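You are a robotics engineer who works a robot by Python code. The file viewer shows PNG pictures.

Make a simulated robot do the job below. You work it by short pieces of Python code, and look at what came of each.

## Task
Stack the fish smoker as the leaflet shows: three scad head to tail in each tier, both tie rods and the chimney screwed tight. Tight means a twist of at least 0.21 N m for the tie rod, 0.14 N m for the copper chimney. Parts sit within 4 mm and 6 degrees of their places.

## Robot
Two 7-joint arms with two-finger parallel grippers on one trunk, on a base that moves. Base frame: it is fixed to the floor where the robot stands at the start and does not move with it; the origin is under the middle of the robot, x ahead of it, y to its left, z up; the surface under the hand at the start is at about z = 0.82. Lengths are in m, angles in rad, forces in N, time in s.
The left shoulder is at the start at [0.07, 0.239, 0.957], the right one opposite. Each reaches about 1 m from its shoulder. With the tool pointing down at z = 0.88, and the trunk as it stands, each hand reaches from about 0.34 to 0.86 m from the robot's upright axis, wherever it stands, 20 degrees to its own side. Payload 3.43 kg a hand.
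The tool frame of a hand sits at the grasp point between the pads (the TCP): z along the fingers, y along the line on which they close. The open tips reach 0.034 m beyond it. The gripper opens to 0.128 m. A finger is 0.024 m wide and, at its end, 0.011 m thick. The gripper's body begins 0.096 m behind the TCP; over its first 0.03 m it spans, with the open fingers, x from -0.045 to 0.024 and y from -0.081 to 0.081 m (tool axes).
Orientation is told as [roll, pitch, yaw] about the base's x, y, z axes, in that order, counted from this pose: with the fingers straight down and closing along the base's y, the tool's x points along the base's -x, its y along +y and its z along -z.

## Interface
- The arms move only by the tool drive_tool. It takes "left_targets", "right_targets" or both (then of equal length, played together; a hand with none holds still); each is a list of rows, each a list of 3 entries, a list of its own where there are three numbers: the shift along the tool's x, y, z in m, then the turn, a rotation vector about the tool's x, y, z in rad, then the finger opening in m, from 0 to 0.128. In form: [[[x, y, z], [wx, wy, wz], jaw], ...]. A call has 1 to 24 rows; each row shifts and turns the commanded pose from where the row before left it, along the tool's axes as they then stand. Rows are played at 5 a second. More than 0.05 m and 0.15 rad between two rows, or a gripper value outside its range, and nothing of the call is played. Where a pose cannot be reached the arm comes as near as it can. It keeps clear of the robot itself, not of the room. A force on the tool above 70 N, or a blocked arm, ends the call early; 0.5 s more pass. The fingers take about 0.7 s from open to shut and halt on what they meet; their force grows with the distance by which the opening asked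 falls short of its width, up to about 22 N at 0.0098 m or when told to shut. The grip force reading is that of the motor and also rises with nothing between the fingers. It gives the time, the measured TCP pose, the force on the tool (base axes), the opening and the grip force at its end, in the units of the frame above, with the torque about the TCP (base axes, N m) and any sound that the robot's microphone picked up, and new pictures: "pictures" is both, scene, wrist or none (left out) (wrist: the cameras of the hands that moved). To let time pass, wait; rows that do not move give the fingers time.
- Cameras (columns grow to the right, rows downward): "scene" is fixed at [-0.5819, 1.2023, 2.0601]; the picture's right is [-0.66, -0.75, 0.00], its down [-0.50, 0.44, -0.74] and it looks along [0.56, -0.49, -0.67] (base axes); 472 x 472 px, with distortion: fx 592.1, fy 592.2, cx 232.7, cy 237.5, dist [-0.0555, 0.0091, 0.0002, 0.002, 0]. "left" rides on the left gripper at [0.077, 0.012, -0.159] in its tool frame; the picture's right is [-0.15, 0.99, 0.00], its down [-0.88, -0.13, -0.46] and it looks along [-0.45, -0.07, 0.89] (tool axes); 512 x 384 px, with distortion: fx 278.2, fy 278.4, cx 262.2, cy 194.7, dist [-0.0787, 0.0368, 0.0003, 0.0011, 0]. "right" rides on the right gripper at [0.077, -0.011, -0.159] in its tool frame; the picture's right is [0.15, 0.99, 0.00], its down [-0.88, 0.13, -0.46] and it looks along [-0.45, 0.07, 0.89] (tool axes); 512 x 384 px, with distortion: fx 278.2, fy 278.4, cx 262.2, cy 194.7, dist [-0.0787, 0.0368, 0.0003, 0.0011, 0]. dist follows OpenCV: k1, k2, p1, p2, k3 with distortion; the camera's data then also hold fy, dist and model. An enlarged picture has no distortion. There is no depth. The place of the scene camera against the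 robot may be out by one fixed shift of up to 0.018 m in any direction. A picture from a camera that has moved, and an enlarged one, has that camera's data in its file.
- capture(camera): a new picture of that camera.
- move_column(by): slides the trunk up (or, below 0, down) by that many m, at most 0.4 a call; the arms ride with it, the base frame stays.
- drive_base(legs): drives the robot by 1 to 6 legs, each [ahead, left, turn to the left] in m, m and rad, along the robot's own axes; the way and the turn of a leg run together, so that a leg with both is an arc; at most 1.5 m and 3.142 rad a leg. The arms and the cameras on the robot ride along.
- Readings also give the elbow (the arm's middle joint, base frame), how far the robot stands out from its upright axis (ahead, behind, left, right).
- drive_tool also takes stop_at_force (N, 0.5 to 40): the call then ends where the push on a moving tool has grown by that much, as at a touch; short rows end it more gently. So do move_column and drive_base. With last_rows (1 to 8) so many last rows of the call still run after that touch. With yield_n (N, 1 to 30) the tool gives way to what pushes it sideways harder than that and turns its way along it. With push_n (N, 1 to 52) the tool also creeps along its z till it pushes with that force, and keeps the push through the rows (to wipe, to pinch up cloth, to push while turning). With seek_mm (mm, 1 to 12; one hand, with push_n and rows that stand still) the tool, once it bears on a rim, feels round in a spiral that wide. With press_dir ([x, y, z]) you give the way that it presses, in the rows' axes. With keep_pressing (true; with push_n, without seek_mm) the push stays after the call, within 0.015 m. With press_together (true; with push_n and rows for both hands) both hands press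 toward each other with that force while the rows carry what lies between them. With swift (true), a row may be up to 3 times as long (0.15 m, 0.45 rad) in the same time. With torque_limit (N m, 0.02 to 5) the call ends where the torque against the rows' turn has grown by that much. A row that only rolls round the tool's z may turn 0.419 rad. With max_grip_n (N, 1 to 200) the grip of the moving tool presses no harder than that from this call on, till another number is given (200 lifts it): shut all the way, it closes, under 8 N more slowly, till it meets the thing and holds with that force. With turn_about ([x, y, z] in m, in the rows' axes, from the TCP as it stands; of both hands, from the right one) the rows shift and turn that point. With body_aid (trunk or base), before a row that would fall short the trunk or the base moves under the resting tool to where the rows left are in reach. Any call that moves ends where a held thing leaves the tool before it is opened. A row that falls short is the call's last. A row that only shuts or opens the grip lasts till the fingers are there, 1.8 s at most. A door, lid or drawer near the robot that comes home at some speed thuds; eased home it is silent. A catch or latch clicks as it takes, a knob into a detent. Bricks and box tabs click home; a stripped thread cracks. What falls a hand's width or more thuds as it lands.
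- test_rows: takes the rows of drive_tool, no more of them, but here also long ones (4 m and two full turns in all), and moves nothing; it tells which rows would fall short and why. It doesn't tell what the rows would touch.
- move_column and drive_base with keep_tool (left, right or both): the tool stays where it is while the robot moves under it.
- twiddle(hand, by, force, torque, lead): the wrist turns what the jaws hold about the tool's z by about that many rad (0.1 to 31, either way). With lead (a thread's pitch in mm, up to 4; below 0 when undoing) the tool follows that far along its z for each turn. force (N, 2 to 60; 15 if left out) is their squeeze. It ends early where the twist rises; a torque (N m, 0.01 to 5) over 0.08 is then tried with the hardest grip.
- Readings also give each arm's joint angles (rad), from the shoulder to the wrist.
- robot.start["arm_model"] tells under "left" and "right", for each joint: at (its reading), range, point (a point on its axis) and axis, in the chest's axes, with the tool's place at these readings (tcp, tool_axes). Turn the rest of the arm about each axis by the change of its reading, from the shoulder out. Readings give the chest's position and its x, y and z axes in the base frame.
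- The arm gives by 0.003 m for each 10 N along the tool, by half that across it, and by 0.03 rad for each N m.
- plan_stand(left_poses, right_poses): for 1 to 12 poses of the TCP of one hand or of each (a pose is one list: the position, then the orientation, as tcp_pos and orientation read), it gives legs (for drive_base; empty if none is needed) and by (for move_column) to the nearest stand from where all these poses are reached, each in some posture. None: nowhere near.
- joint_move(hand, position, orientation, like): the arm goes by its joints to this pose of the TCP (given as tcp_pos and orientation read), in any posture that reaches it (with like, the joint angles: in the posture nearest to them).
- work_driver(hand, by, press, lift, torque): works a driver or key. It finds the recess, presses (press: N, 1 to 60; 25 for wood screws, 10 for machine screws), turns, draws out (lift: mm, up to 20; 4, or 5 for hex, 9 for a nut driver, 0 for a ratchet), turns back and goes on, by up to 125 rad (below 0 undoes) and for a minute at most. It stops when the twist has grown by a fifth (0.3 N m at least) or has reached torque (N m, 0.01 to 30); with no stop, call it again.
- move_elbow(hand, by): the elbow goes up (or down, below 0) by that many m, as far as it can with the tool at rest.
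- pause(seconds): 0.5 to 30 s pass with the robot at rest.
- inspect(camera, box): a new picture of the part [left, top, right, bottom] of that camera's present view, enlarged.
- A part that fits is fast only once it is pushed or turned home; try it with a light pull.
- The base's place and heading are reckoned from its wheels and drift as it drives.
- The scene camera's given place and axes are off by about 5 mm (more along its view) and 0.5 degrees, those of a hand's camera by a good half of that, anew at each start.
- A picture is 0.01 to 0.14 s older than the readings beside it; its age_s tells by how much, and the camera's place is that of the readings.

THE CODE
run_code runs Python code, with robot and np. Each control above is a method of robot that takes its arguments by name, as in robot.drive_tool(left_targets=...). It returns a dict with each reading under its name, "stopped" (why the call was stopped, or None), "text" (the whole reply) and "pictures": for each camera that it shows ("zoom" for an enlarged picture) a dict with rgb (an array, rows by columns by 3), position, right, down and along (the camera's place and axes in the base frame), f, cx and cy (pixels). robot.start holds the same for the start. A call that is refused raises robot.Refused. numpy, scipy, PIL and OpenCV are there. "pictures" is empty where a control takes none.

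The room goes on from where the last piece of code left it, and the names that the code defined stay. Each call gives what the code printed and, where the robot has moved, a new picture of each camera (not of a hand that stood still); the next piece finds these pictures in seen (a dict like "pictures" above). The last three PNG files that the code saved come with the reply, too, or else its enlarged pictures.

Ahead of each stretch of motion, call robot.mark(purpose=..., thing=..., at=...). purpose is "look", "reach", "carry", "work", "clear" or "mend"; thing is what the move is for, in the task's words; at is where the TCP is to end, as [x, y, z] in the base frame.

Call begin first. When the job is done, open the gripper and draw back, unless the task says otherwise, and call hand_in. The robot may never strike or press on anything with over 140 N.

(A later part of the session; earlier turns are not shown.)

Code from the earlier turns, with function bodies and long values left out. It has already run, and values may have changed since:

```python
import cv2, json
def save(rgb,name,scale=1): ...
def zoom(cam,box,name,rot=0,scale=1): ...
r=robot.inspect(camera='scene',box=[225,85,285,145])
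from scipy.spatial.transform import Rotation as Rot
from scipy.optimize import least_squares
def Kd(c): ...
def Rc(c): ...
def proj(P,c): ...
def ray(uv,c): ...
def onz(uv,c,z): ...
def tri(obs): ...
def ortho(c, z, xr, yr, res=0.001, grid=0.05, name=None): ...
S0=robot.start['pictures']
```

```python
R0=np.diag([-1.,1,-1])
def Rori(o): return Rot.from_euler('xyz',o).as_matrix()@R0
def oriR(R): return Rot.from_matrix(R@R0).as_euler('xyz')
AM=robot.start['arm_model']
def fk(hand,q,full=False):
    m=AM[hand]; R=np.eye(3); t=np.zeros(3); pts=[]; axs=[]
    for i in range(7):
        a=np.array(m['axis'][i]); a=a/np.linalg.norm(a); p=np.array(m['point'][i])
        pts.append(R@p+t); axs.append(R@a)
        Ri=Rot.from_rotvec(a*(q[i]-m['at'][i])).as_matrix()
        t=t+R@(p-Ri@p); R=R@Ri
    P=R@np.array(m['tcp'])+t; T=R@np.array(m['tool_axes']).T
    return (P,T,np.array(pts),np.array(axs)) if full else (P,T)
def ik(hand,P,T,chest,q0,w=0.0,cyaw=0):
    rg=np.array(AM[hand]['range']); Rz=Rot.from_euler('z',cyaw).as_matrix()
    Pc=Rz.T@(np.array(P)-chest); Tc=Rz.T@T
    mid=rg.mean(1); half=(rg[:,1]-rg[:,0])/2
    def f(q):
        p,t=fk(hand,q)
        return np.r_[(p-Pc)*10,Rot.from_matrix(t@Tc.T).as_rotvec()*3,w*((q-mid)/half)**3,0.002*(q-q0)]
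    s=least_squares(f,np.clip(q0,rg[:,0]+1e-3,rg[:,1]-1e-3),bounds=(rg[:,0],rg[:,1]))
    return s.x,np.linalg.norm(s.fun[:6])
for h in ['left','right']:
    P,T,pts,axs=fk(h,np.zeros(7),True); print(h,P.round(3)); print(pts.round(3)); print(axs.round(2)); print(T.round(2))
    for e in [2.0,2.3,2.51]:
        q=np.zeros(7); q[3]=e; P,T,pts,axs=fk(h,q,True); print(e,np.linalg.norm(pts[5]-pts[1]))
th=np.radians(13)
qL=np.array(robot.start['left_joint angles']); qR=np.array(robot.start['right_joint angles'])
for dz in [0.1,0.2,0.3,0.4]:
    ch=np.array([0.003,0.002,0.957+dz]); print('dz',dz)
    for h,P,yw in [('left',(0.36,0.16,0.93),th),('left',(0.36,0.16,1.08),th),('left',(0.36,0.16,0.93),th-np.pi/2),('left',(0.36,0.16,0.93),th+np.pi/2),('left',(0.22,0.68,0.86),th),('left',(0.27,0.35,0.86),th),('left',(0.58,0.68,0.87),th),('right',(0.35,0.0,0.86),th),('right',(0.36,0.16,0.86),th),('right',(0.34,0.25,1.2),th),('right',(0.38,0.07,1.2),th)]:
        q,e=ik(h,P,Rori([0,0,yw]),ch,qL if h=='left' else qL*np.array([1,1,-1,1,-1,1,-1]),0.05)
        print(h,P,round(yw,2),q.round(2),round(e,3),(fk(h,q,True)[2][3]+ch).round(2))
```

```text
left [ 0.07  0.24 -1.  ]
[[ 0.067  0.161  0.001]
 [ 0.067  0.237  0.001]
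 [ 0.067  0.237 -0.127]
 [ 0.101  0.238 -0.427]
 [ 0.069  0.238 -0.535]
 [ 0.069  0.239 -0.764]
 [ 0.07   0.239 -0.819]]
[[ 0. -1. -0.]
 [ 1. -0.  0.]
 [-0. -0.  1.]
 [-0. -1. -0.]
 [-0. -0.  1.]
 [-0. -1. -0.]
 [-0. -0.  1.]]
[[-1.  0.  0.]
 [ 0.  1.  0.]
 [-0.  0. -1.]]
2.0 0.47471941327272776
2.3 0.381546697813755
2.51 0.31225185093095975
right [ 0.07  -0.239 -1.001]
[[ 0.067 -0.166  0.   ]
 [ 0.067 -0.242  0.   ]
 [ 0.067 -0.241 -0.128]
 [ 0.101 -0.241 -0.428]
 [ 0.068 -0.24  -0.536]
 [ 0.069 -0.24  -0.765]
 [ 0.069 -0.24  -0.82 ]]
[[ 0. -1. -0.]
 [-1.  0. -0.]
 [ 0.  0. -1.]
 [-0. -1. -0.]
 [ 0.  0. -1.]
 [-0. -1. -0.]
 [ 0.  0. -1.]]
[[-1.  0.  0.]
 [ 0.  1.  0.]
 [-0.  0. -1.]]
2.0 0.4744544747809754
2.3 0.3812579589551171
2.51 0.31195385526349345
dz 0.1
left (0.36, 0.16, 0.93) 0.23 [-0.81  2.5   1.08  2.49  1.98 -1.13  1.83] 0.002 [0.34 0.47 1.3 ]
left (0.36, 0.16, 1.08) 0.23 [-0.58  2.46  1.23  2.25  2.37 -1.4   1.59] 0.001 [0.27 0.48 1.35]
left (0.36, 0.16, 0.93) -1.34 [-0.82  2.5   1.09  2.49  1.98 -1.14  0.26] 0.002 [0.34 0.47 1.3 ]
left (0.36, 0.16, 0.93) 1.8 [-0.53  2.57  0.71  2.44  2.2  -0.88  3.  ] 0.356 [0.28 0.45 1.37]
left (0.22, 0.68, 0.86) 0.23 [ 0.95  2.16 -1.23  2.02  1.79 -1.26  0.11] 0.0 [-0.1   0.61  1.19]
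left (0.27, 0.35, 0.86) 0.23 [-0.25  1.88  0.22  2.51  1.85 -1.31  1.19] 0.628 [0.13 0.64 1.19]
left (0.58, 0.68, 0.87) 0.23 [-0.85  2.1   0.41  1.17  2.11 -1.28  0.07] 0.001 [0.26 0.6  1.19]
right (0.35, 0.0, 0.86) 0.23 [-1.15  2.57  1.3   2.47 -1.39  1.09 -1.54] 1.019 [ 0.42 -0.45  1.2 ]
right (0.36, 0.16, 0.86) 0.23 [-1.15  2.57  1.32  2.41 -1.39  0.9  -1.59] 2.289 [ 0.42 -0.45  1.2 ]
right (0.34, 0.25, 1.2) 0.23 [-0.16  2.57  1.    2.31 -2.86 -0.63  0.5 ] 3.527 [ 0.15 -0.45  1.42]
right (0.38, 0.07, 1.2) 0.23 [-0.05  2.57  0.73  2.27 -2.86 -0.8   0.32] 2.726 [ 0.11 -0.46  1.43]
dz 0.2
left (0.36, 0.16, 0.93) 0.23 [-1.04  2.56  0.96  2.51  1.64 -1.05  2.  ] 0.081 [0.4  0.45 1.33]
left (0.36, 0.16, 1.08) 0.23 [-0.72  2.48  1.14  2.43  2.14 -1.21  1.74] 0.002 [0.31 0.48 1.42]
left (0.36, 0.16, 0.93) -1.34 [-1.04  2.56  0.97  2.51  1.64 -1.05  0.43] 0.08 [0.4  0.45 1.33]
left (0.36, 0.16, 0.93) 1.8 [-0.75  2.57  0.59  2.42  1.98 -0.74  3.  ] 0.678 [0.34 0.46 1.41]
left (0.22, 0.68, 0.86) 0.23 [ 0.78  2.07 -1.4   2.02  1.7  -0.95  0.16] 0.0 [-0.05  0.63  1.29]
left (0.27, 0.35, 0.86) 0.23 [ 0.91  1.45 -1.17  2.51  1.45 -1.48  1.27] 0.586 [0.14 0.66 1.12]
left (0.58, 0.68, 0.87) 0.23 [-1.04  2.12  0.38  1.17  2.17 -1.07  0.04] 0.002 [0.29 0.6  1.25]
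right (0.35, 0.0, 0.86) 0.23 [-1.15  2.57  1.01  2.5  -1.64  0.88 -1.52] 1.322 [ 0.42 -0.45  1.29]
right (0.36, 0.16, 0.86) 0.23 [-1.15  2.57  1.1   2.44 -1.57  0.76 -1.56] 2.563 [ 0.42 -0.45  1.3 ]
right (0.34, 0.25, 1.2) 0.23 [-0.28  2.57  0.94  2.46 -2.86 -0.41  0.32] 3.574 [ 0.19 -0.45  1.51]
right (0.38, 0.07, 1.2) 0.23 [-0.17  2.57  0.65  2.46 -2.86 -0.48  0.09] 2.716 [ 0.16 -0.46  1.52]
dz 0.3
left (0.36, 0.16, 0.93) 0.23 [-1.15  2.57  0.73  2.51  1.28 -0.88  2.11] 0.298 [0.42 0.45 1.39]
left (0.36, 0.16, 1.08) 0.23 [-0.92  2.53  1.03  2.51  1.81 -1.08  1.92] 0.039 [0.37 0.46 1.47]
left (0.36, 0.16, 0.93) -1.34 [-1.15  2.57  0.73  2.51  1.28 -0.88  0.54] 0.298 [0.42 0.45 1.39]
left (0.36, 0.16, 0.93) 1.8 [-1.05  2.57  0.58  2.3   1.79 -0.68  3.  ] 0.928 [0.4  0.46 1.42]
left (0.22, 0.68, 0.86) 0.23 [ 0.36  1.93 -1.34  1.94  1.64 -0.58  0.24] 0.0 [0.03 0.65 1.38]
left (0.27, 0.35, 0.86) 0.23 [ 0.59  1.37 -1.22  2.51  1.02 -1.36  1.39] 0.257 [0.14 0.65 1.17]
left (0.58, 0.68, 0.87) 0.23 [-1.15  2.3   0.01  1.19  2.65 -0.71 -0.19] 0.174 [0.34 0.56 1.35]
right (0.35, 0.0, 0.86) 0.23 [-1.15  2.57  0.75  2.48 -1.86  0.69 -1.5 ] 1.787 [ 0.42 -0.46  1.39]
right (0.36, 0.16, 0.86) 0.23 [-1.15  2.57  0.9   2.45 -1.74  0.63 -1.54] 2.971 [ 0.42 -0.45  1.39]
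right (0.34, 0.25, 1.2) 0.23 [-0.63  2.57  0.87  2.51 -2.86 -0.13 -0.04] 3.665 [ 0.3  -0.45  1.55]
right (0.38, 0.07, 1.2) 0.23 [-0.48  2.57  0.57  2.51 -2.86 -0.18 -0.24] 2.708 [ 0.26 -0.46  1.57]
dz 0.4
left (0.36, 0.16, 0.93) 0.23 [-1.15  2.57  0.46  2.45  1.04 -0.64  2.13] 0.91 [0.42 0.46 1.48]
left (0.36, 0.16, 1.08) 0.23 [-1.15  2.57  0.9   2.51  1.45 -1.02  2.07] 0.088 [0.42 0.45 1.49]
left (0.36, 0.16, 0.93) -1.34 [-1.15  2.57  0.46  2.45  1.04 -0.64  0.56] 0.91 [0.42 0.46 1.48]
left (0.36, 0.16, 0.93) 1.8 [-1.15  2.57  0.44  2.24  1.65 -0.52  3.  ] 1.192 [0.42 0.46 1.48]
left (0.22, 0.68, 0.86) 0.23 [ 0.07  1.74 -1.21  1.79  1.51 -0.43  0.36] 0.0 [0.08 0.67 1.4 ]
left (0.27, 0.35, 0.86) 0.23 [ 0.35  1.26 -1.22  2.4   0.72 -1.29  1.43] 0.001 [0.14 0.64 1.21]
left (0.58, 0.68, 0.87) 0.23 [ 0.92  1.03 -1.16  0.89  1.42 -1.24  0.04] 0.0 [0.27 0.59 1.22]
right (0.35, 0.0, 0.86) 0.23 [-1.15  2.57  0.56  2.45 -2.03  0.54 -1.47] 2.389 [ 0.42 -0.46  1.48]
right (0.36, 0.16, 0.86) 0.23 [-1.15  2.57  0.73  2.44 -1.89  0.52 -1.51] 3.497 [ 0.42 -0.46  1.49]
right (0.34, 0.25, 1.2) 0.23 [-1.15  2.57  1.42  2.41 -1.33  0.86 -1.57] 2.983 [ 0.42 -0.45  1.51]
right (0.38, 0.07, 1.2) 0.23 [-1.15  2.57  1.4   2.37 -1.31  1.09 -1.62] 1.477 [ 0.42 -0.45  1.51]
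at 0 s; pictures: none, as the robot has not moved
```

```python
import time
def ikf(hand,Pc,Tc,q0,n=60):
    rg=np.array(AM[hand]['range']); mid=rg.mean(1); half=(rg[:,1]-rg[:,0])/2; q=np.array(q0,float)
    for it in range(n):
        p,t,pts,axs=fk(hand,q,True)
        e=np.r_[Pc-p,0.3*Rot.from_matrix(Tc@t.T).as_rotvec()]
        J=np.r_[np.cross(axs,p-pts).T,0.3*axs.T]
        Ji=J.T@np.linalg.inv(J@J.T+1e-4*np.eye(6))
        g=-((q-mid)/half)**5*0.3; g[6]=0
        dq=Ji@e+((np.eye(7)-Ji@J)@g if it<n-8 else 0)
        dq*=min(1,0.4/max(1e-9,np.abs(dq).max()))
        q=np.clip(q+dq,rg[:,0],rg[:,1])
    return q,np.linalg.norm(e),np.minimum(q-rg[:,0],rg[:,1]-q)
seedL=np.array([0.6,1.1,-1.1,1.7,1.3,-1.2,0.5]); seedR=np.array([0.6,1.1,-1.1,1.7,-1.8,1.2,-2.0])
keys=[('left',(0,0,0.93),90),('left',(0,0,1.05),90),('left',(0,0,1.05),-90),('left',(-0.01,0.196,0.86),0),('left',(-0.02,0.54,0.86),0),('left',(0.32,0.45,0.87),-90),('left',(0.32,0.224,0.87),-90),('left',(0.32,0.224,1.0),-90),
('right',(-0.04,-0.14,0.86),0),('right',(0,0,0.87),0),('right',(0.05,-0.16,0.86),-90),('right',(0,0.097,1.2),0),('right',(0,0.097,1.03),-90),('right',(0.07,-0.31,1.03),0),('right',(-0.08,-0.27,0.86),0)]
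def evalstand(u,v,a,dz,pr=False):
    Rz=Rot.from_euler('z',a,degrees=True).as_matrix(); out=[]
    for h,P,yw in keys:
        Pc=Rz.T@(np.array(P)-[u,v,0.957+dz]); Tc=Rori([0,0,np.radians(yw-a)])
        sd=(seedL if h=='left' else seedR).copy(); sd[6]+=np.radians(yw)*(1 if h=='left' else -1)
        q,e,m=ikf(h,Pc,Tc,sd,30)
        out.append(m.min() if e<0.003 else -e)
        if pr: print(h,P,yw,q.round(2),round(e,3),(Rz@fk(h,q,True)[2][3]+[u,v,0.957+dz]).round(2))
    return np.array(out)
t0=time.time()
for st in [(-0.48,0.05,0,0.25),(-0.48,0.1,0,0.2),(-0.46,0.0,10,0.25),(-0.48,0.0,0,0.3),(-0.46,0.05,-13,0.25)]:
    print(st,evalstand(*st).round(2))
print(time.time()-t0)
evalstand(-0.48,0.05,0,0.25,True)
```

```text
(-0.48, 0.05, 0, 0.25) [-0.08 -0.05  0.53  0.36  0.53  0.46  0.48  0.36  0.25  0.49  0.52  0.47
  0.58  0.38  0.15]
(-0.48, 0.1, 0, 0.2) [-0.08 -0.03  0.48  0.37  0.42  0.43  0.43  0.31  0.2   0.4   0.49  0.41
  0.55  0.3   0.15]
(-0.46, 0.0, 10, 0.25) [-0.06 -0.03  0.52  0.41  0.53 -0.02  0.37  0.36  0.09  0.37  0.34  0.47
  0.54  0.31 -0.02]
(-0.48, 0.0, 0, 0.3) [-0.06 -0.07  0.52  0.39  0.68 -0.02  0.53  0.41  0.33  0.6   0.59  0.47
  0.47  0.45  0.18]
(-0.46, 0.05, -13, 0.25) [-0.14 -0.08  0.4   0.14  0.39  0.5   0.5   0.39  0.36  0.56  0.59  0.35
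  0.34  0.46  0.25]
0.9529604911804199
left (0, 0, 0.93) 90 [ 1.46  0.19 -1.56  1.9   1.47 -1.59  3.  ] 0.081 [0.01 0.34 1.16]
left (0, 0, 1.05) 90 [ 2.05  0.14 -1.92  1.88  1.98 -1.19  3.  ] 0.045 [-0.03  0.32  1.4 ]
left (0, 0, 1.05) -90 [ 1.81  0.19 -1.64  1.88  1.79 -1.48  0.1 ] 0.0 [0.   0.34 1.31]
left (-0.01, 0.196, 0.86) 0 [ 1.35  0.67 -1.64  2.15  1.32 -1.49  1.5 ] 0.0 [-0.07  0.53  1.13]
left (-0.02, 0.54, 0.86) 0 [ 0.89  1.36 -1.11  1.98  1.37 -1.43  0.6 ] 0.0 [-0.31  0.7   1.15]
left (0.32, 0.45, 0.87) -90 [ 1.36  0.42 -1.23  0.5   1.26 -1.52 -1.52] 0.0 [-0.02  0.43  1.13]
left (0.32, 0.224, 0.87) -90 [ 1.36  0.21 -1.35  0.69  1.31 -1.53 -1.11] 0.0 [0.01 0.35 1.13]
left (0.32, 0.224, 1.0) -90 [ 1.57  0.24 -1.47  0.75  1.5  -1.64 -1.06] 0.0 [0.01 0.36 1.21]
right (-0.04, -0.14, 0.86) 0 [ 1.35  0.78 -1.66  2.26 -1.85  1.49 -1.64] 0.0 [-0.1  -0.47  1.13]
right (0, 0, 0.87) 0 [ 1.47  0.41 -1.74  2.03 -1.75  1.42 -1.5 ] 0.0 [-0.01 -0.33  1.16]
right (0.05, -0.16, 0.86) -90 [ 1.38  0.77 -1.63  1.99 -1.78  1.45 -0.33] 0.0 [-0.09 -0.47  1.14]
right (0, 0.097, 1.2) 0 [ 2.13  0.18 -1.64  1.72 -1.02  1.53 -1.63] 0.0 [-0.05 -0.24  1.43]
right (0, 0.097, 1.03) -90 [ 1.82  0.18 -1.7   1.89 -1.36  1.43  0.1 ] 0.0 [ 0.   -0.24  1.31]
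right (0.07, -0.31, 1.03) 0 [ 1.73  1.04 -1.63  1.91 -1.47  1.63 -2.27] 0.0 [-0.17 -0.55  1.24]
right (-0.08, -0.27, 0.86) 0 [ 1.12  1.16 -1.42  2.37 -1.88  1.52 -1.94] 0.0 [-0.23 -0.57  1.12]
at 0 s; pictures: none, as the robot has not moved
```

```python
import pickle
def mosaic(cam,box=None,k=3):
    W,H=(472,472) if cam=='scene' else (512,384)
    if box is None: box=[0,0,W,H]
    tw,thh=W/k,H/k
    nx=max(1,int(np.ceil((box[2]-box[0]-tw)/(tw*0.88)-1e-6))+1); ny=max(1,int(np.ceil((box[3]-box[1]-thh)/(thh*0.88)-1e-6))+1)
    xs=np.linspace(box[0],box[2]-tw,nx) if nx>1 else [min(max(0,(box[0]+box[2]-tw)/2),W-tw)]
    ys=np.linspace(box[1],box[3]-thh,ny) if ny>1 else [min(max(0,(box[1]+box[3]-thh)/2),H-thh)]
    tiles=[]
    for y in ys:
        for x in xs:
            tiles.append(robot.inspect(camera=cam,box=[int(x),int(y),int(min(W,int(x)+round(tw))),int(min(H,int(y)+round(thh)))])['pictures']['zoom'])
    f=float(np.median([t['f'] for t in tiles]))
    x0=min(-t['cx']/t['f']*f for t in tiles); x1=max((W-1-t['cx'])/t['f']*f for t in tiles)
    y0=min(-t['cy']/t['f']*f for t in tiles); y1=max((H-1-t['cy'])/t['f']*f for t in tiles)
    w,h=int(x1-x0)+1,int(y1-y0)+1
    acc=np.zeros((h,w,3),np.float32); ws=np.zeros((h,w),np.float32)
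    wx=np.minimum(np.arange(W)+1,W-np.arange(W)); wy=np.minimum(np.arange(H)+1,H-np.arange(H))
    wt=(np.minimum(wy[:,None],40)*np.minimum(wx[None,:],40)).astype(np.float32)
    for t in tiles:
        s=f/t['f']; M=np.array([[s,0,-t['cx']*s-x0],[0,s,-t['cy']*s-y0]])
        ww=cv2.warpAffine(wt,M,(w,h)); acc+=cv2.warpAffine(t['rgb'].astype(np.float32),M,(w,h),flags=cv2.INTER_CUBIC,borderMode=cv2.BORDER_REPLICATE)*ww[...,None]; ws+=ww
    c={a:tiles[0][a] for a in ['position','right','down','along']}
    c.update(rgb=np.clip(acc/np.maximum(ws,1e-6)[...,None],0,255).astype(np.uint8),f=f,cx=-x0,cy=-y0,cam=cam)
    return c
t0=time.time()
M={}
M['L0']=mosaic('left',[0,0,512,290],3); print(time.time()-t0, M['L0']['rgb'].shape)
M['R0']=mosaic('right',[80,40,512,270],4); print(time.time()-t0)
M['leaf10']=robot.inspect(camera='right',box=[210,110,295,174])['pictures']['zoom']
M['leaf8']=robot.inspect(camera='right',box=[330,98,415,162])['pictures']['zoom']
M['S0']=mosaic('scene',[50,120,380,400],5); print(time.time()-t0)
save(np.ascontiguousarray(np.rot90(M['L0']['rgb'],2)),'a.png'); save(M['S0']['rgb'],'b.png')
```

```text
8.625437259674072 (864, 1516, 3)
16.71741032600403
30.949999809265137
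at 0 s; pictures: a.png, b.png
```

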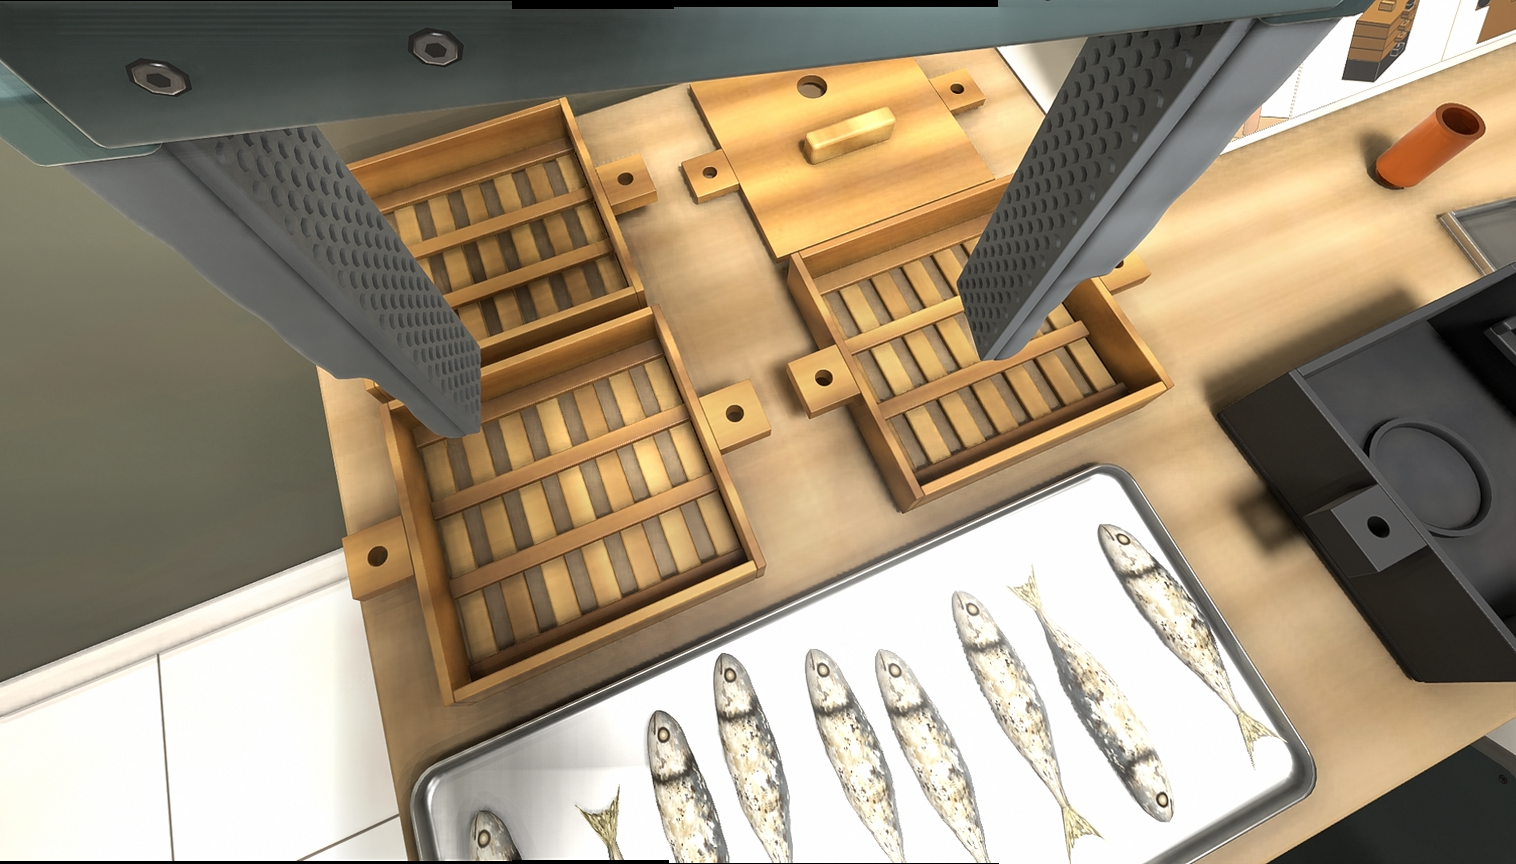

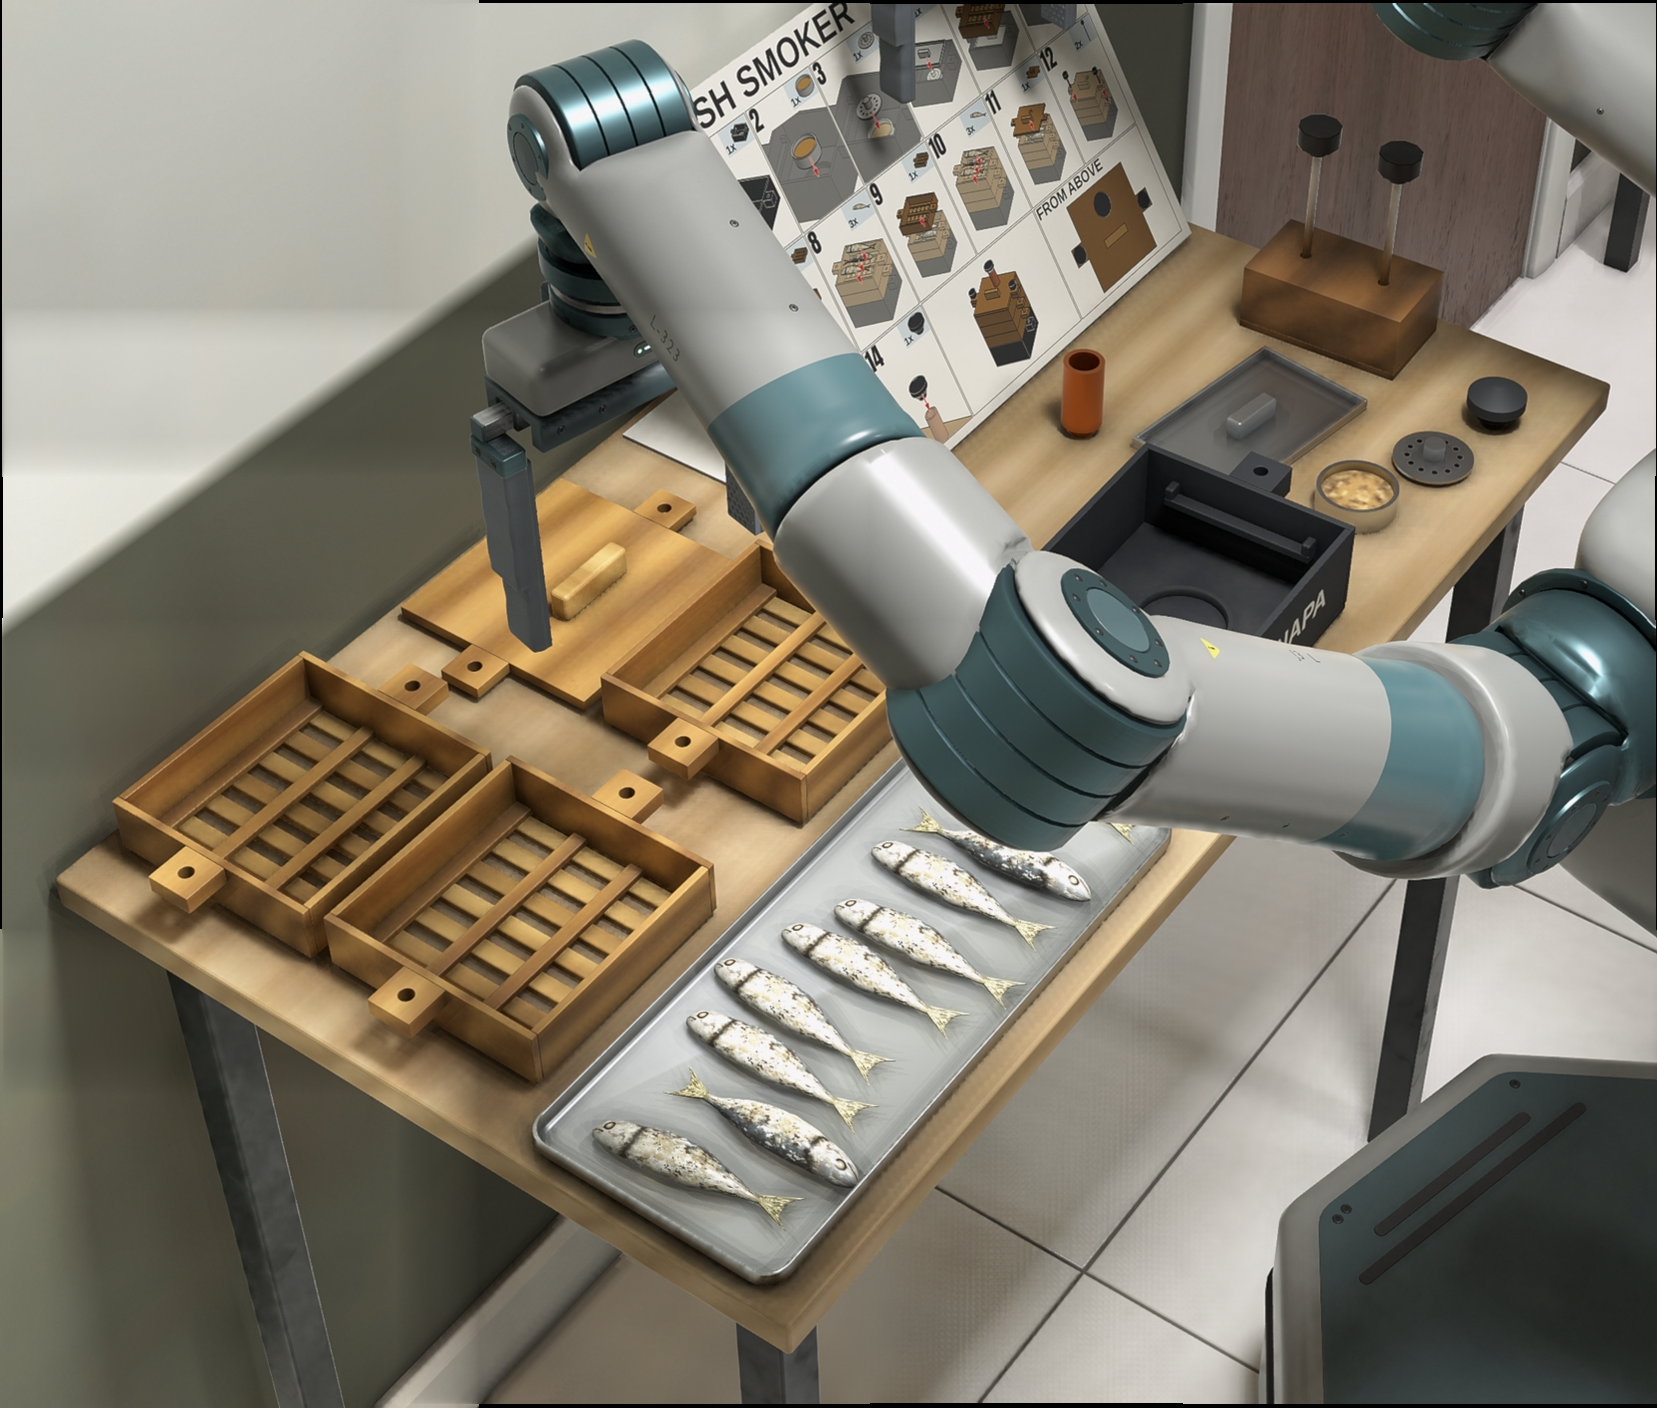

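```python
def r180(uv,c): return (c['rgb'].shape[1]-1-uv[0],c['rgb'].shape[0]-1-uv[1])
L0,SS=M['L0'],M['S0']
pts={'B_r':((734,413),(626,792)),'B_l':((377,556),(406,995)),'C_r':((625,178),(412,686)),'lid_l':((709,172),(474,666)),'lid_r':((957,89),(665,508)),'A_l':((823,377),(683,742)),'chim':((1460,122),(1083,361)),
'B_nr_top':((764,570),(713,868)),'B_nl_top':((453,702),(535,1040)),'B_fr_top':((653,306),(509,757)),'A_nl_top':((920,500),(804,779)),'A_nl_bot':((904,513),(804,826)),'C_fr_top':((565,98),(304,652)),'fb_fl_top':((1290,371),None),'eye3':((662,734),(702,1015)),'eye4':((729,675),(729,962)),'eye5':((823,670),(798,927)),'eye6':((896,670),(852,903)),'eye7':((972,609),(887,846)),'eye8':((1162,800),(1074,881))}
T0={}
for k,(a,b) in pts.items():
    if b is None: continue
    p,e=tri([(r180(a,L0),L0),(b,SS)]); T0[k]=p; print(k,p.round(4),np.round(e,4))
print(np.linalg.norm(T0['B_r']-T0['B_l']),np.linalg.norm(T0['lid_r']-T0['lid_l']),np.linalg.norm(T0['B_nr_top']-T0['B_nl_top']),np.linalg.norm(T0['B_nr_top']-T0['B_fr_top']))
d=T0['B_l']-T0['B_r']; print(np.degrees(np.arctan2(-d[0],d[1])))
for n,uv in [('corner nl',(790,1330)),('corner nr',(1608,385)),('corner fl',(57,880))]: print(n,onz(uv,SS,0.82).round(3))
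print('leaflet top', tri([((0,0),SS),((0,0),L0)])[0]*0)
```

```text
B_r [0.4325 0.5497 0.8383] [0.0079 0.0079]
B_l [0.3814 0.7334 0.8499] [0.0081 0.0081]
C_r [0.5779 0.5968 0.8554] [0.0101 0.0101]
lid_l [0.597  0.5435 0.8243] [0.0102 0.0102]
lid_r [0.6759 0.3411 0.7839] [0.0106 0.0106]
A_l [0.4496 0.4956 0.8295] [0.0079 0.0079]
chim [0.5664 0.0472 0.8277] [0.0075 0.0075]
B_nr_top [0.3524 0.547  0.8351] [0.0061 0.0061]
B_nl_top [0.3138 0.6979 0.8433] [0.0073 0.0073]
B_fr_top [0.4957 0.587  0.8479] [0.0095 0.0095]
A_nl_top [0.3777 0.4585 0.8261] [0.0051 0.0051]
A_nl_bot [0.3786 0.4593 0.7865] [0.0051 0.0051]
C_fr_top [0.6381 0.6302 0.8628] [0.0097 0.0097]
eye3 [0.2875 0.6072 0.8133] [0.0061 0.0061]
eye4 [0.3085 0.5714 0.8113] [0.0058 0.0058]
eye5 [0.3046 0.5241 0.8077] [0.0051 0.0051]
eye6 [0.2999 0.4872 0.8044] [0.0043 0.0043]
eye7 [0.3232 0.4396 0.7994] [0.0035 0.0035]
eye8 [0.228  0.3762 0.803 ] [0.0008 0.0008]
0.1910140448041814 0.22093922120983037 0.15595947680415598 0.1493206128169988
15.533636001976674
corner nl [0.093 0.697 0.82 ]
corner nr [ 0.309 -0.202  0.82 ]
corner fl [0.598 0.819 0.82 ]
leaflet top [0. 0. 0.]
at 0 s; pictures: none, as the robot has not moved
```

```python
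ST=dict(robot.start)
def upd(r,pr=True):
    global ST
    ST.update({k:v for k,v in r.items() if k!='pictures'})
    if pr: print(r['text'])
    return r
robot.mark(purpose='reach',thing='chip pan',at=[0.35,0.01,0.87])
r=upd(robot.move_column(by=0.25),False); print(r['stopped'])
r=upd(robot.drive_base(legs=[[-0.108,0.112,0.24]]))
```

```text
None
time_s: 5.8
left_tcp_pos: [0.1243, 0.7398, 1.3453]
left_orientation: [0.0, 0.003, 0.237]
left_contact_force: [0.2, 0.0, -0.4]
left_torque: [-0.01, 0.0, -0.01]
left_width: 0.1283
left_finger_force: 0.0
left_joint angles: [0.152, 2.211, 0.192, 1.595, 2.244, -1.859, 0.141]
left_elbow: [-0.1927, 0.681, 1.4677]
right_tcp_pos: [0.5105, 0.3393, 1.3332]
right_orientation: [-0.001, 0.004, 0.234]
right_contact_force: [0.9, 0.5, -0.6]
right_torque: [0.02, 0.06, 0.02]
right_width: 0.1279
right_finger_force: 0.1
right_joint angles: [2.126, -0.295, -1.573, 0.307, -1.232, 2.019, -2.461]
right_elbow: [0.2962, 0.1171, 1.4153]
trunk travel left (down, up): [-0.686, 0.254]
robot x, y, heading: [-0.1191, 0.1042, 0.232]
stands out: [0.727, 0.299, 0.659, 0.312]
chest position: [-0.1155, 0.1064, 1.2057]
chest axes: [[0.9726, 0.2322, -0.004], [-0.2323, 0.9727, -0.0018], [0.0034, 0.0027, 1.0]]
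at 6 s; pictures: scene, right, left
```

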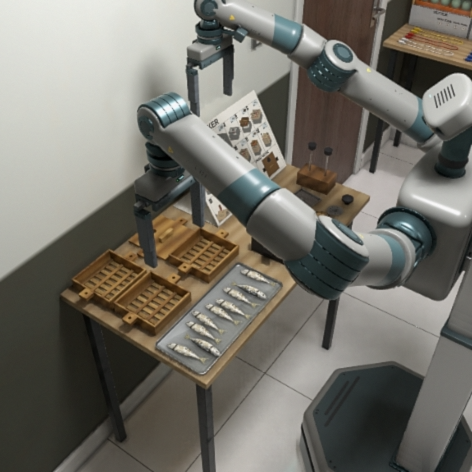

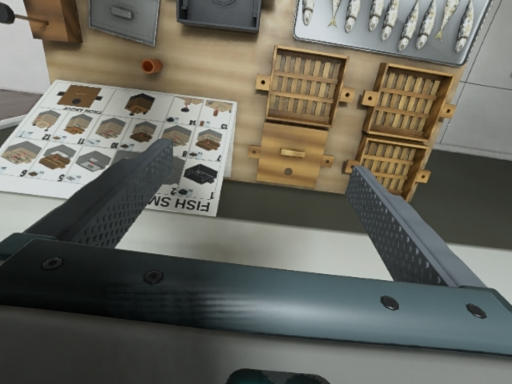

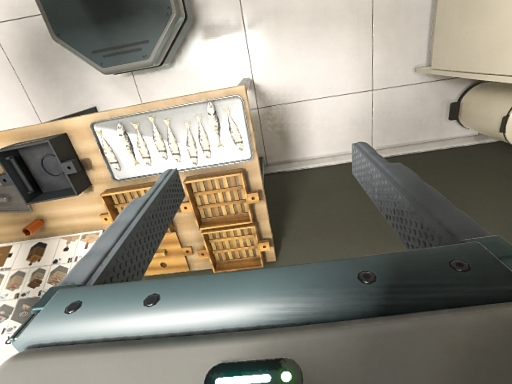

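```python
def snap(name,cam,box,k):
    c=mosaic(cam,box,k)
    if cam!='scene':
        c['tcp']=np.array(ST[cam+'_tcp_pos']); c['R']=Rori(ST[cam+'_orientation'])
    M[name]=c; return c
def show(c,name,rot=True):
    save(np.ascontiguousarray(np.rot90(c['rgb'],2)) if (rot and c.get('cam')!='scene') else c['rgb'],name)
snap('R1','right',[0,0,480,215],4); snap('L1','left',[0,80,285,275],5)
show(M['R1'],'a.png'); show(M['L1'],'b.png'); print(M['R1']['rgb'].shape,M['L1']['rgb'].shape)
```

```text
(852, 1889, 3) (976, 1412, 3)
at 6 s; pictures: a.png, b.png
```

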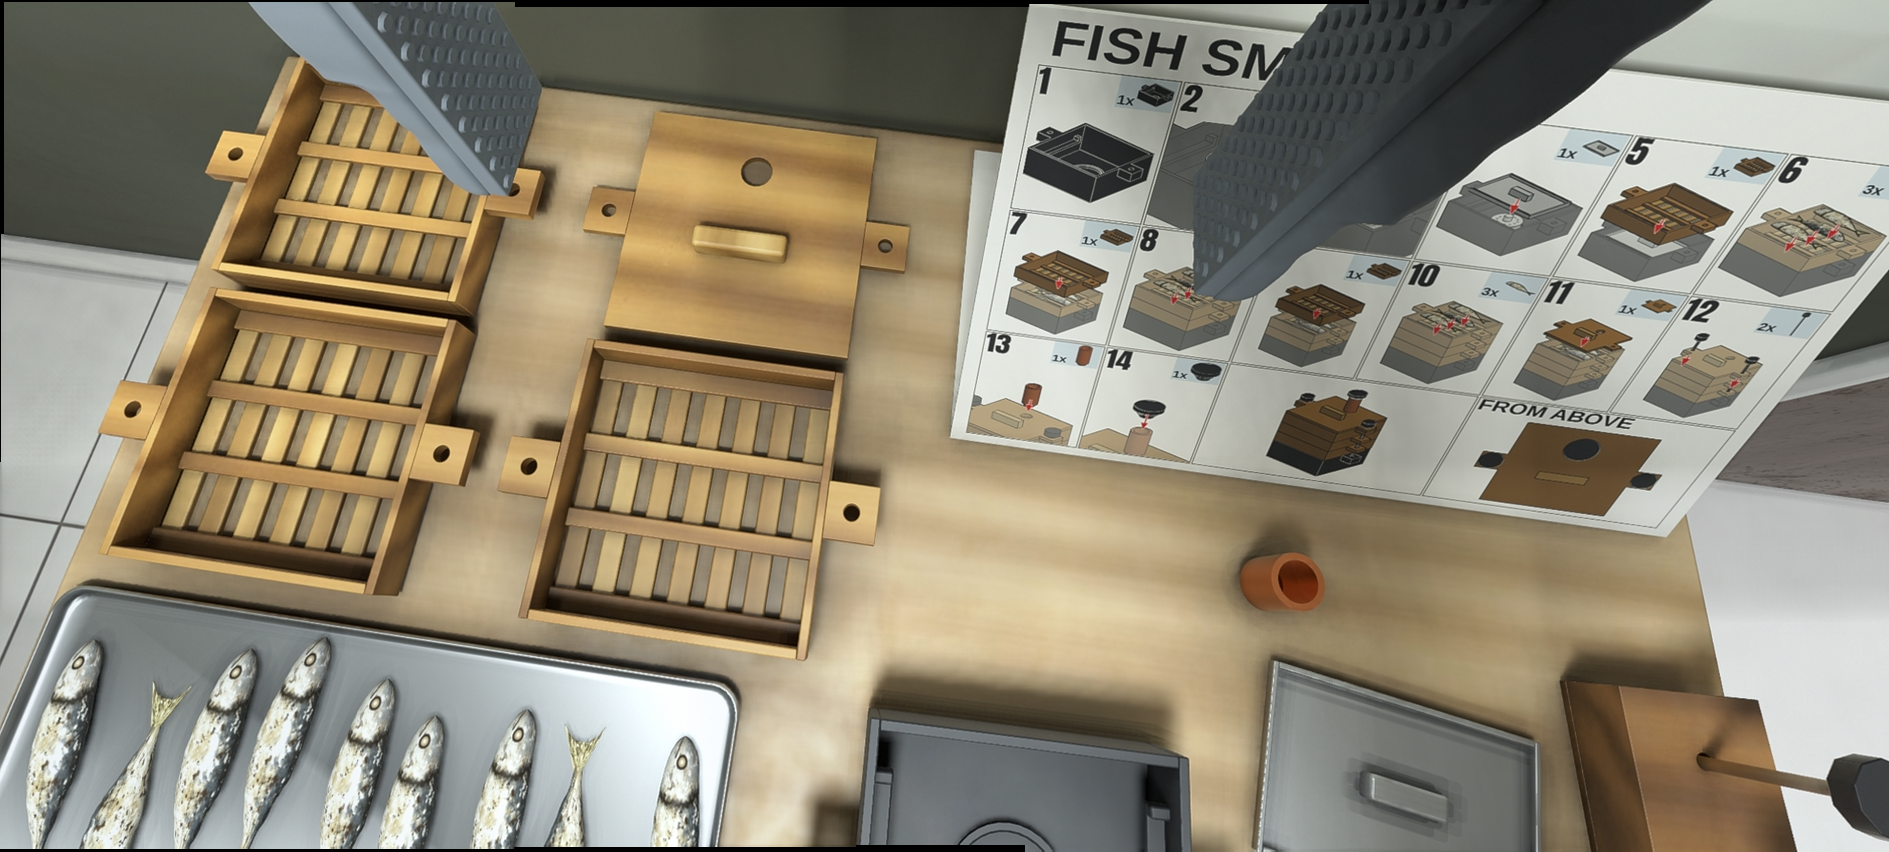

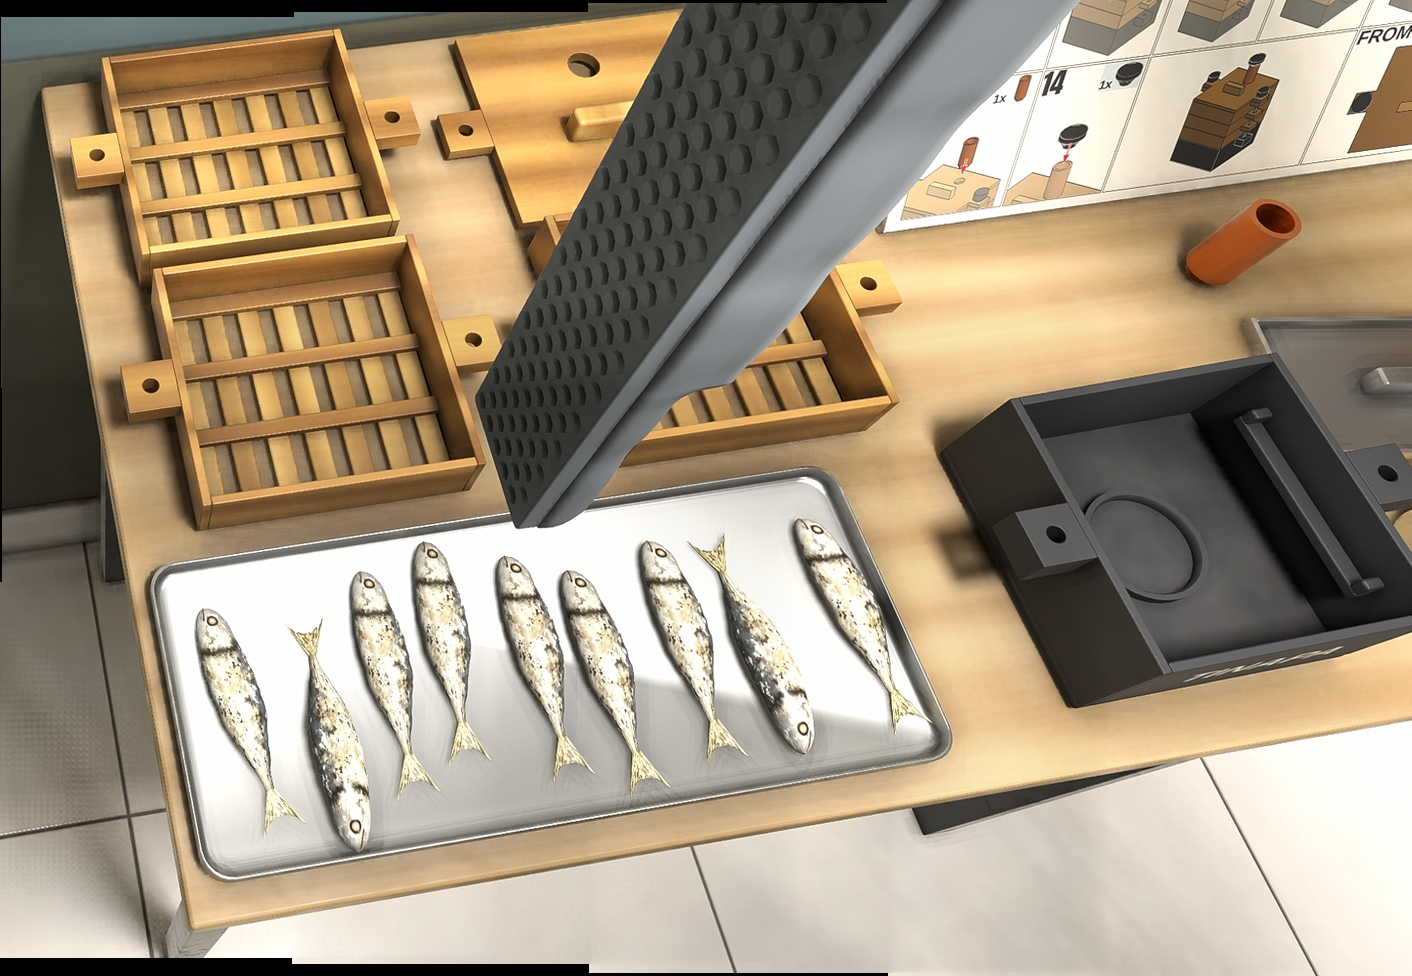

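```python
for n,h in [('L0','left'),('R0','right')]:
    M[n]['tcp']=np.array(robot.start[h+'_tcp_pos']); M[n]['R']=Rori(robot.start[h+'_orientation']); M[n]['epoch']=0
OBS={}  # name -> {view: uv in stored picture}
def add(view,d,rot=None):
    c=M[view]
    if rot is None: rot=c.get('cam')!='scene'
    for k,uv in d.items(): OBS.setdefault(k,{})[view]=np.array(r180(uv,c) if rot else uv,float)
add('L0',{'B_r':(734,413),'B_l':(377,556),'C_r':(625,178),'lid_l':(709,172),'lid_r':(957,89),'A_l':(823,377),'chim':(1460,122),'lid_c':(812,86),'fb_l':(1378,526),
 'eye3':(662,734),'eye4':(729,675),'eye5':(823,670),'eye6':(896,670),'eye7':(972,609),'eye8':(1162,800),'eye9':(1122,539),'eye1':(484,831),'fb_fl_top':(1290,371),'fb_fl_bot':(1217,413),'fb_nl_bot':(1413,680)})
add('S0',{'B_r':(626,792),'B_l':(406,995),'C_r':(412,686),'C_l':(186,873),'lid_l':(474,666),'lid_r':(665,508),'A_l':(683,742),'chim':(1083,361),'fb_r':(1260,470),
 'eye1':(610,1126),'eye2':(840,1165),'eye3':(702,1015),'eye4':(729,962),'eye5':(798,927),'eye6':(852,903),'eye7':(887,846),'eye8':(1074,881),'fb_fr_top':(1149,444),'rodA_hole':(1305,256),'dt_fl':(1131,443),'dt_fr':(1264,347),'leaf_br':(1190,232)})
add('R1',{'B_r':(441,453),'B_l':(132,409),'C_l':(235,154),'lid_l':(608,210),'lid_r':(885,246),'lid_c':(756,171),'A_l':(528,466),'A_r':(851,513),'chim':(1297,581),
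 'eye1':(78,662),'eye3':(236,672),'eye4':(310,659),'eye5':(375,703),'eye6':(425,741),'eye7':(517,735),'eye9':(682,761),'fb_fl_top':(870,709),'fb_fr_top':(1189,757),'rodA_hole':(1705,761),'dt_fl':(1274,659),'dt_fr':(1539,742),'leaf_bl':(951,437),'leaf_br':(1667,537)})
add('L1',{'B_r':(473,339),'B_l':(150,386),'C_l':(96,155),'C_r':(391,117),'lid_l':(465,130),'lid_c':(583,65),'A_r':(868,283),'chim':(1277,217),'fb_l':(1055,534),'fb_r':(1387,473),
 'eye1':(212,621),'eye2':(356,826),'eye3':(369,583),'eye4':(432,554),'eye5':(516,567),'eye6':(579,583),'eye7':(660,553),'eye8':(803,730),'eye9':(817,530),'fb_fl_top':(1012,399),'fb_fr_top':(1273,353),'fb_fl_bot':(941,453),'fb_nl_bot':(1073,707),'dt_fl':(1252,318),'leaf_bl':(885,233)})
CAL={'left':np.zeros(6),'right':np.zeros(6),'scene':np.zeros(6),'base':np.zeros(3)}
def corr(c,cal=None):
    cal=cal or CAL; x=cal[c['cam']]; o=dict(c)
    pos=np.array(c['position'],float); R=Rc(c)
    if c['cam']=='scene': pos=pos+x[:3]; R=R@Rot.from_rotvec(x[3:]).as_matrix().T
    else:
        T=c['R']; pos=pos+T@x[:3]; R=R@Rot.from_rotvec(T@x[3:]).as_matrix().T
        if c.get('epoch',1)==0:
            b=cal['base']; Z=Rot.from_rotvec([0,0,b[2]]).as_matrix(); pos=Z@pos+[b[0],b[1],0]; R=R@Z.T
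    o['position']=pos; o['right'],o['down'],o['along']=R; return o
EXTRA=[]
def BA(pr=True):
    global CAL,PT
    names=[k for k in OBS if len(OBS[k])>=2]
    P0=np.array([tri([(uv,corr(M[v])) for v,uv in OBS[k].items()])[0] for k in names])
    views={}
    for i,k in enumerate(names):
        for v,uv in OBS[k].items(): views.setdefault(v,[]).append((i,uv))
    def un(x): return {'left':x[0:6],'right':x[6:12],'scene':x[12:18],'base':x[18:21]},x[21:].reshape(-1,3)
    sig=np.r_[[0.002]*3,[0.004]*3,[0.002]*3,[0.004]*3,[0.012]*3,[0.008]*3,0.005,0.005,0.008]
    def f(x,det=False):
        cal,P=un(x); out=[]; dd={}
        for v,l in views.items():
            c=corr(M[v],cal); e=proj(P[[i for i,_ in l]],c)-np.array([u for _,u in l]); out.append(e.ravel()/max(1.0,c['f']/1200 if c['cam']!='scene' else 1.2))
            if det: dd[v]={names[i]:ee.round(1).tolist() for (i,_),ee in zip(l,e) if np.linalg.norm(ee)>2.5}
        if det: return dd
        pt=dict(zip(names,P))
        return np.concatenate(out+[x[:21]/sig]+[np.atleast_1d(g(cal,pt)) for g in EXTRA])
    x0=np.r_[CAL['left'],CAL['right'],CAL['scene'],CAL['base'],P0.ravel()]
    s=least_squares(f,x0,x_scale=0.001,loss='soft_l1',f_scale=1.5)
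    CAL,P=un(s.x); PT=dict(zip(names,P))
    if pr:
        sd=np.sqrt(np.diag(np.linalg.pinv(s.jac.T@s.jac)))
        for k,o in zip(CAL,[0,6,12,18]): print(k,(CAL[k]*1000).round(1),(sd[o:o+len(CAL[k])]*1000).round(1))
        print('rms',np.sqrt(np.mean(s.fun**2)).round(2),{k:v for k,v in f(s.x,True).items() if v})
BA()
for k,p in PT.items(): print(k,p.round(4))
for a,b in [('A_l','A_r'),('B_l','B_r'),('C_l','C_r'),('lid_l','lid_r'),('fb_l','fb_r'),('fb_fl_top','fb_fr_top')]:
    d=PT[a]-PT[b]; print(a,np.linalg.norm(d).round(4),np.degrees(np.arctan2(-d[0],d[1])).round(2),((PT[a]+PT[b])/2).round(4))
```

```text
left [ 1.4 -0.4 -2.   1.4 -0.8  3.4] [2.  1.7 2.1 2.4 2.7 2.8]
right [-1.2  0.4  2.5  0.8 -2.1  2. ] [1.9 1.8 2.1 2.8 3.4 2.8]
scene [ 2.5  0.9 11.7 -1.5 -2.6  9.3] [4.9 4.2 4.9 2.9 3.5 3. ]
base [0.3 2.9 0.6] [1.3 1.2 1.1]
rms 0.83 {'L0': {'eye1': [-0.1, -4.7]}, 'S0': {'fb_fr_top': [-2.5, 0.6], 'dt_fl': [0.7, -4.0]}, 'R1': {'fb_fl_top': [-0.5, -7.2]}}
B_r [0.4307 0.5578 0.8619]
B_l [0.3856 0.7369 0.8618]
C_r [0.5857 0.6015 0.8614]
lid_l [0.6035 0.5485 0.8323]
lid_r [0.6483 0.3688 0.8315]
A_l [0.4429 0.5082 0.8615]
chim [0.542  0.0967 0.8779]
lid_c [0.6653 0.4685 0.8315]
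fb_l [0.3262 0.279  0.8897]
eye3 [0.291  0.6122 0.8339]
eye4 [0.3109 0.578  0.834 ]
eye5 [0.3064 0.533  0.8344]
eye6 [0.301  0.4986 0.8335]
eye7 [0.3218 0.4545 0.8338]
eye8 [0.2316 0.3918 0.8334]
eye9 [0.3432 0.3675 0.8331]
eye1 [0.2635 0.6947 0.8335]
fb_fl_top [0.4024 0.2847 0.8909]
fb_fl_bot [0.403  0.2816 0.8201]
fb_nl_bot [0.2588 0.2437 0.8214]
C_l [0.5409 0.7806 0.8616]
fb_r [0.3749 0.1016 0.8896]
eye2 [0.165  0.6189 0.8328]
fb_fr_top [0.4435 0.1341 0.8864]
rodA_hole [ 0.5369 -0.1114  0.87  ]
dt_fl [0.5064 0.083  0.8261]
dt_fr [ 0.52   -0.0576  0.8264]
leaf_br [ 0.6532 -0.1175  0.8267]
A_r [0.4875 0.3289 0.8614]
leaf_bl [0.5523 0.2888 0.8238]
A_l 0.1847 13.96 [0.4652 0.4186 0.8615]
B_l 0.1847 14.13 [0.4081 0.6473 0.8618]
C_l 0.1847 14.06 [0.5633 0.6911 0.8615]
lid_l 0.1852 13.99 [0.6259 0.4586 0.8319]
fb_l 0.1839 15.33 [0.3506 0.1903 0.8897]
fb_fl_top 0.1562 15.28 [0.423  0.2094 0.8886]
at 6 s; pictures: none, as the robot has not moved
```

```python
TH=np.radians(14.0)
def UV(a): return np.array([np.cos(a),np.sin(a),0]),np.array([-np.sin(a),np.cos(a),0])
U,V=UV(TH); Z=np.array([0,0,1.])
YAW={'left':0.237,'right':0.234}; JAW={'left':0.128,'right':0.128}
def cur(h):
    o=np.array(ST[h+'_orientation'],float); o[2]+=2*np.pi*np.round((YAW[h]-o[2])/(2*np.pi))
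    return np.r_[ST[h+'_tcp_pos'],o,JAW[h]]
def W(p,yaw=None,jaw=None,rp=(0,0)): return [p[0],p[1],p[2],rp[0],rp[1],yaw,jaw]
def dense(h,wps,blend):
    S=[cur(h)]
    for w in wps: S.append(np.array([S[-1][i] if w[i] is None else w[i] for i in range(7)],float))
    pts=[S[0]]
    for i in range(1,len(S)-1):
        a,b,c=S[i-1],S[i],S[i+1]; bl=blend[i-1] if np.ndim(blend) else blend
        la,lc=np.linalg.norm((a-b)[:3])+1e-9,np.linalg.norm((c-b)[:3])+1e-9
        A=b+(a-b)*min(0.5 if i>1 else 0.8,bl/la); C=b+(c-b)*min(0.5 if i<len(S)-2 else 0.8,bl/lc)
        for t in np.linspace(0,1,15): pts.append((1-t)**2*A+2*t*(1-t)*b+t*t*C)
    pts.append(S[-1]); return np.array(pts)
def cost(pts,v,w):
    d=np.diff(pts,axis=0); return np.r_[0,np.cumsum(np.maximum(np.maximum(np.linalg.norm(d[:,:3],axis=1)/v,np.linalg.norm(d[:,3:6],axis=1)/w),1e-9))]
def prof(N,a0,a1):
    k=np.arange(N)+0.5; s=np.minimum(1,np.minimum((k+0.15)/a0 if a0 else 1,(N-k+0.15)/a1 if a1 else 1))*np.ones(N); return s
def torows(h,states):
    s=cur(h); p,R=s[:3],Rori(s[3:6]); rows=[]
    for x in states:
        Rn=Rori(x[3:6]); rows.append([(R.T@(x[:3]-p)).tolist(),Rot.from_matrix(R.T@Rn).as_rotvec().tolist(),float(np.clip(x[6],0,0.128))]); p,R=x[:3],Rn
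    return rows
def plan(paths,v=0.046,w=0.14,blend=0.05,a0=2,a1=3):
    D={h:dense(h,wp,blend[h] if isinstance(blend,dict) else blend) for h,wp in paths.items()}; C={h:cost(D[h],v,w) for h in D}
    Smax=max(c[-1] for c in C.values()); N=1
    while prof(N,a0,a1).sum()<Smax: N+=1
    fr=np.cumsum(prof(N,a0,a1)); fr/=fr[-1]
    return {h:np.array([np.interp(fr*C[h][-1],C[h],D[h][:,i]) for i in range(7)]).T for h in D}
LOG=[]
def brief(r,hs):
    s='t=%.1f stopped=%s'%(r['time_s'],r['stopped'])
    for h in hs: s+='\n %s p=%s o=%s F=%s T=%s w=%.4f g=%.1f q=%s elb=%s'%(h,r[h+'_tcp_pos'],r[h+'_orientation'],r[h+'_contact_force'],r[h+'_torque'],r[h+'_width'],r[h+'_finger_force'],np.round(r[h+'_joint angles'],2).tolist(),np.round(r[h+'_elbow'],2).tolist())
    known=('left_','right_','time_s','trunk travel','robot x','stands out','chest ')
    ex=[l for l in r['text'].split('\n') if not l.startswith(known) and l.strip()]
    print(s+('\n '+' | '.join(ex) if ex else ''))
def play(states,test=False,hold=0,quiet=False,**kw):
    rows={h:torows(h,s) for h,s in states.items()}
    for h in rows: rows[h]+=[[[0,0,0],[0,0,0],rows[h][-1][2]]]*hold
    N=len(next(iter(rows.values())))
    if test:
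        if N>24:
            idx=np.unique(np.linspace(0,N-hold-1,22).round().astype(int)); rows={h:torows(h,s[idx]) for h,s in states.items()}
        r=robot.test_rows(**{h+'_targets':x for h,x in rows.items()}); print(N,'rows:',r['text']); return r
    nch=int(np.ceil(N/24)); cuts=np.linspace(0,N,nch+1).round().astype(int)
    for a,b in zip(cuts[:-1],cuts[1:]):
        r=robot.drive_tool(**{h+'_targets':x[a:b] for h,x in rows.items()},**kw); upd(r,False); LOG.append({k:v for k,v in r.items() if k!='pictures'})
        for h,s in states.items(): i=min(b,len(s))-1; YAW[h]=s[i][5]; JAW[h]=s[i][6]
        if r['stopped']: break
    if not quiet: brief(r,states.keys())
    return r
def go(h,wps,v=0.046,w=0.14,blend=0.05,a0=2,a1=3,**kw): return play(plan({h:wps},v,w,blend,a0,a1),**kw)
def jaws(h,j,n=1,quiet=False,**kw):
    r=robot.drive_tool(**{h+'_targets':[[[0,0,0],[0,0,0],j]]*n},**kw); upd(r,False); JAW[h]=j; LOG.append({k:v for k,v in r.items() if k!='pictures'})
    if not quiet: brief(r,[h])
    return r
FB=np.array([0.3506,0.1903,0.89])
wp=[W([0.365,0.20,1.10],TH-np.pi/2,0.11)]
go('right',wp,test=True)
```

```text
14 rows: every row is in reach
at 6 s; pictures: scene
```

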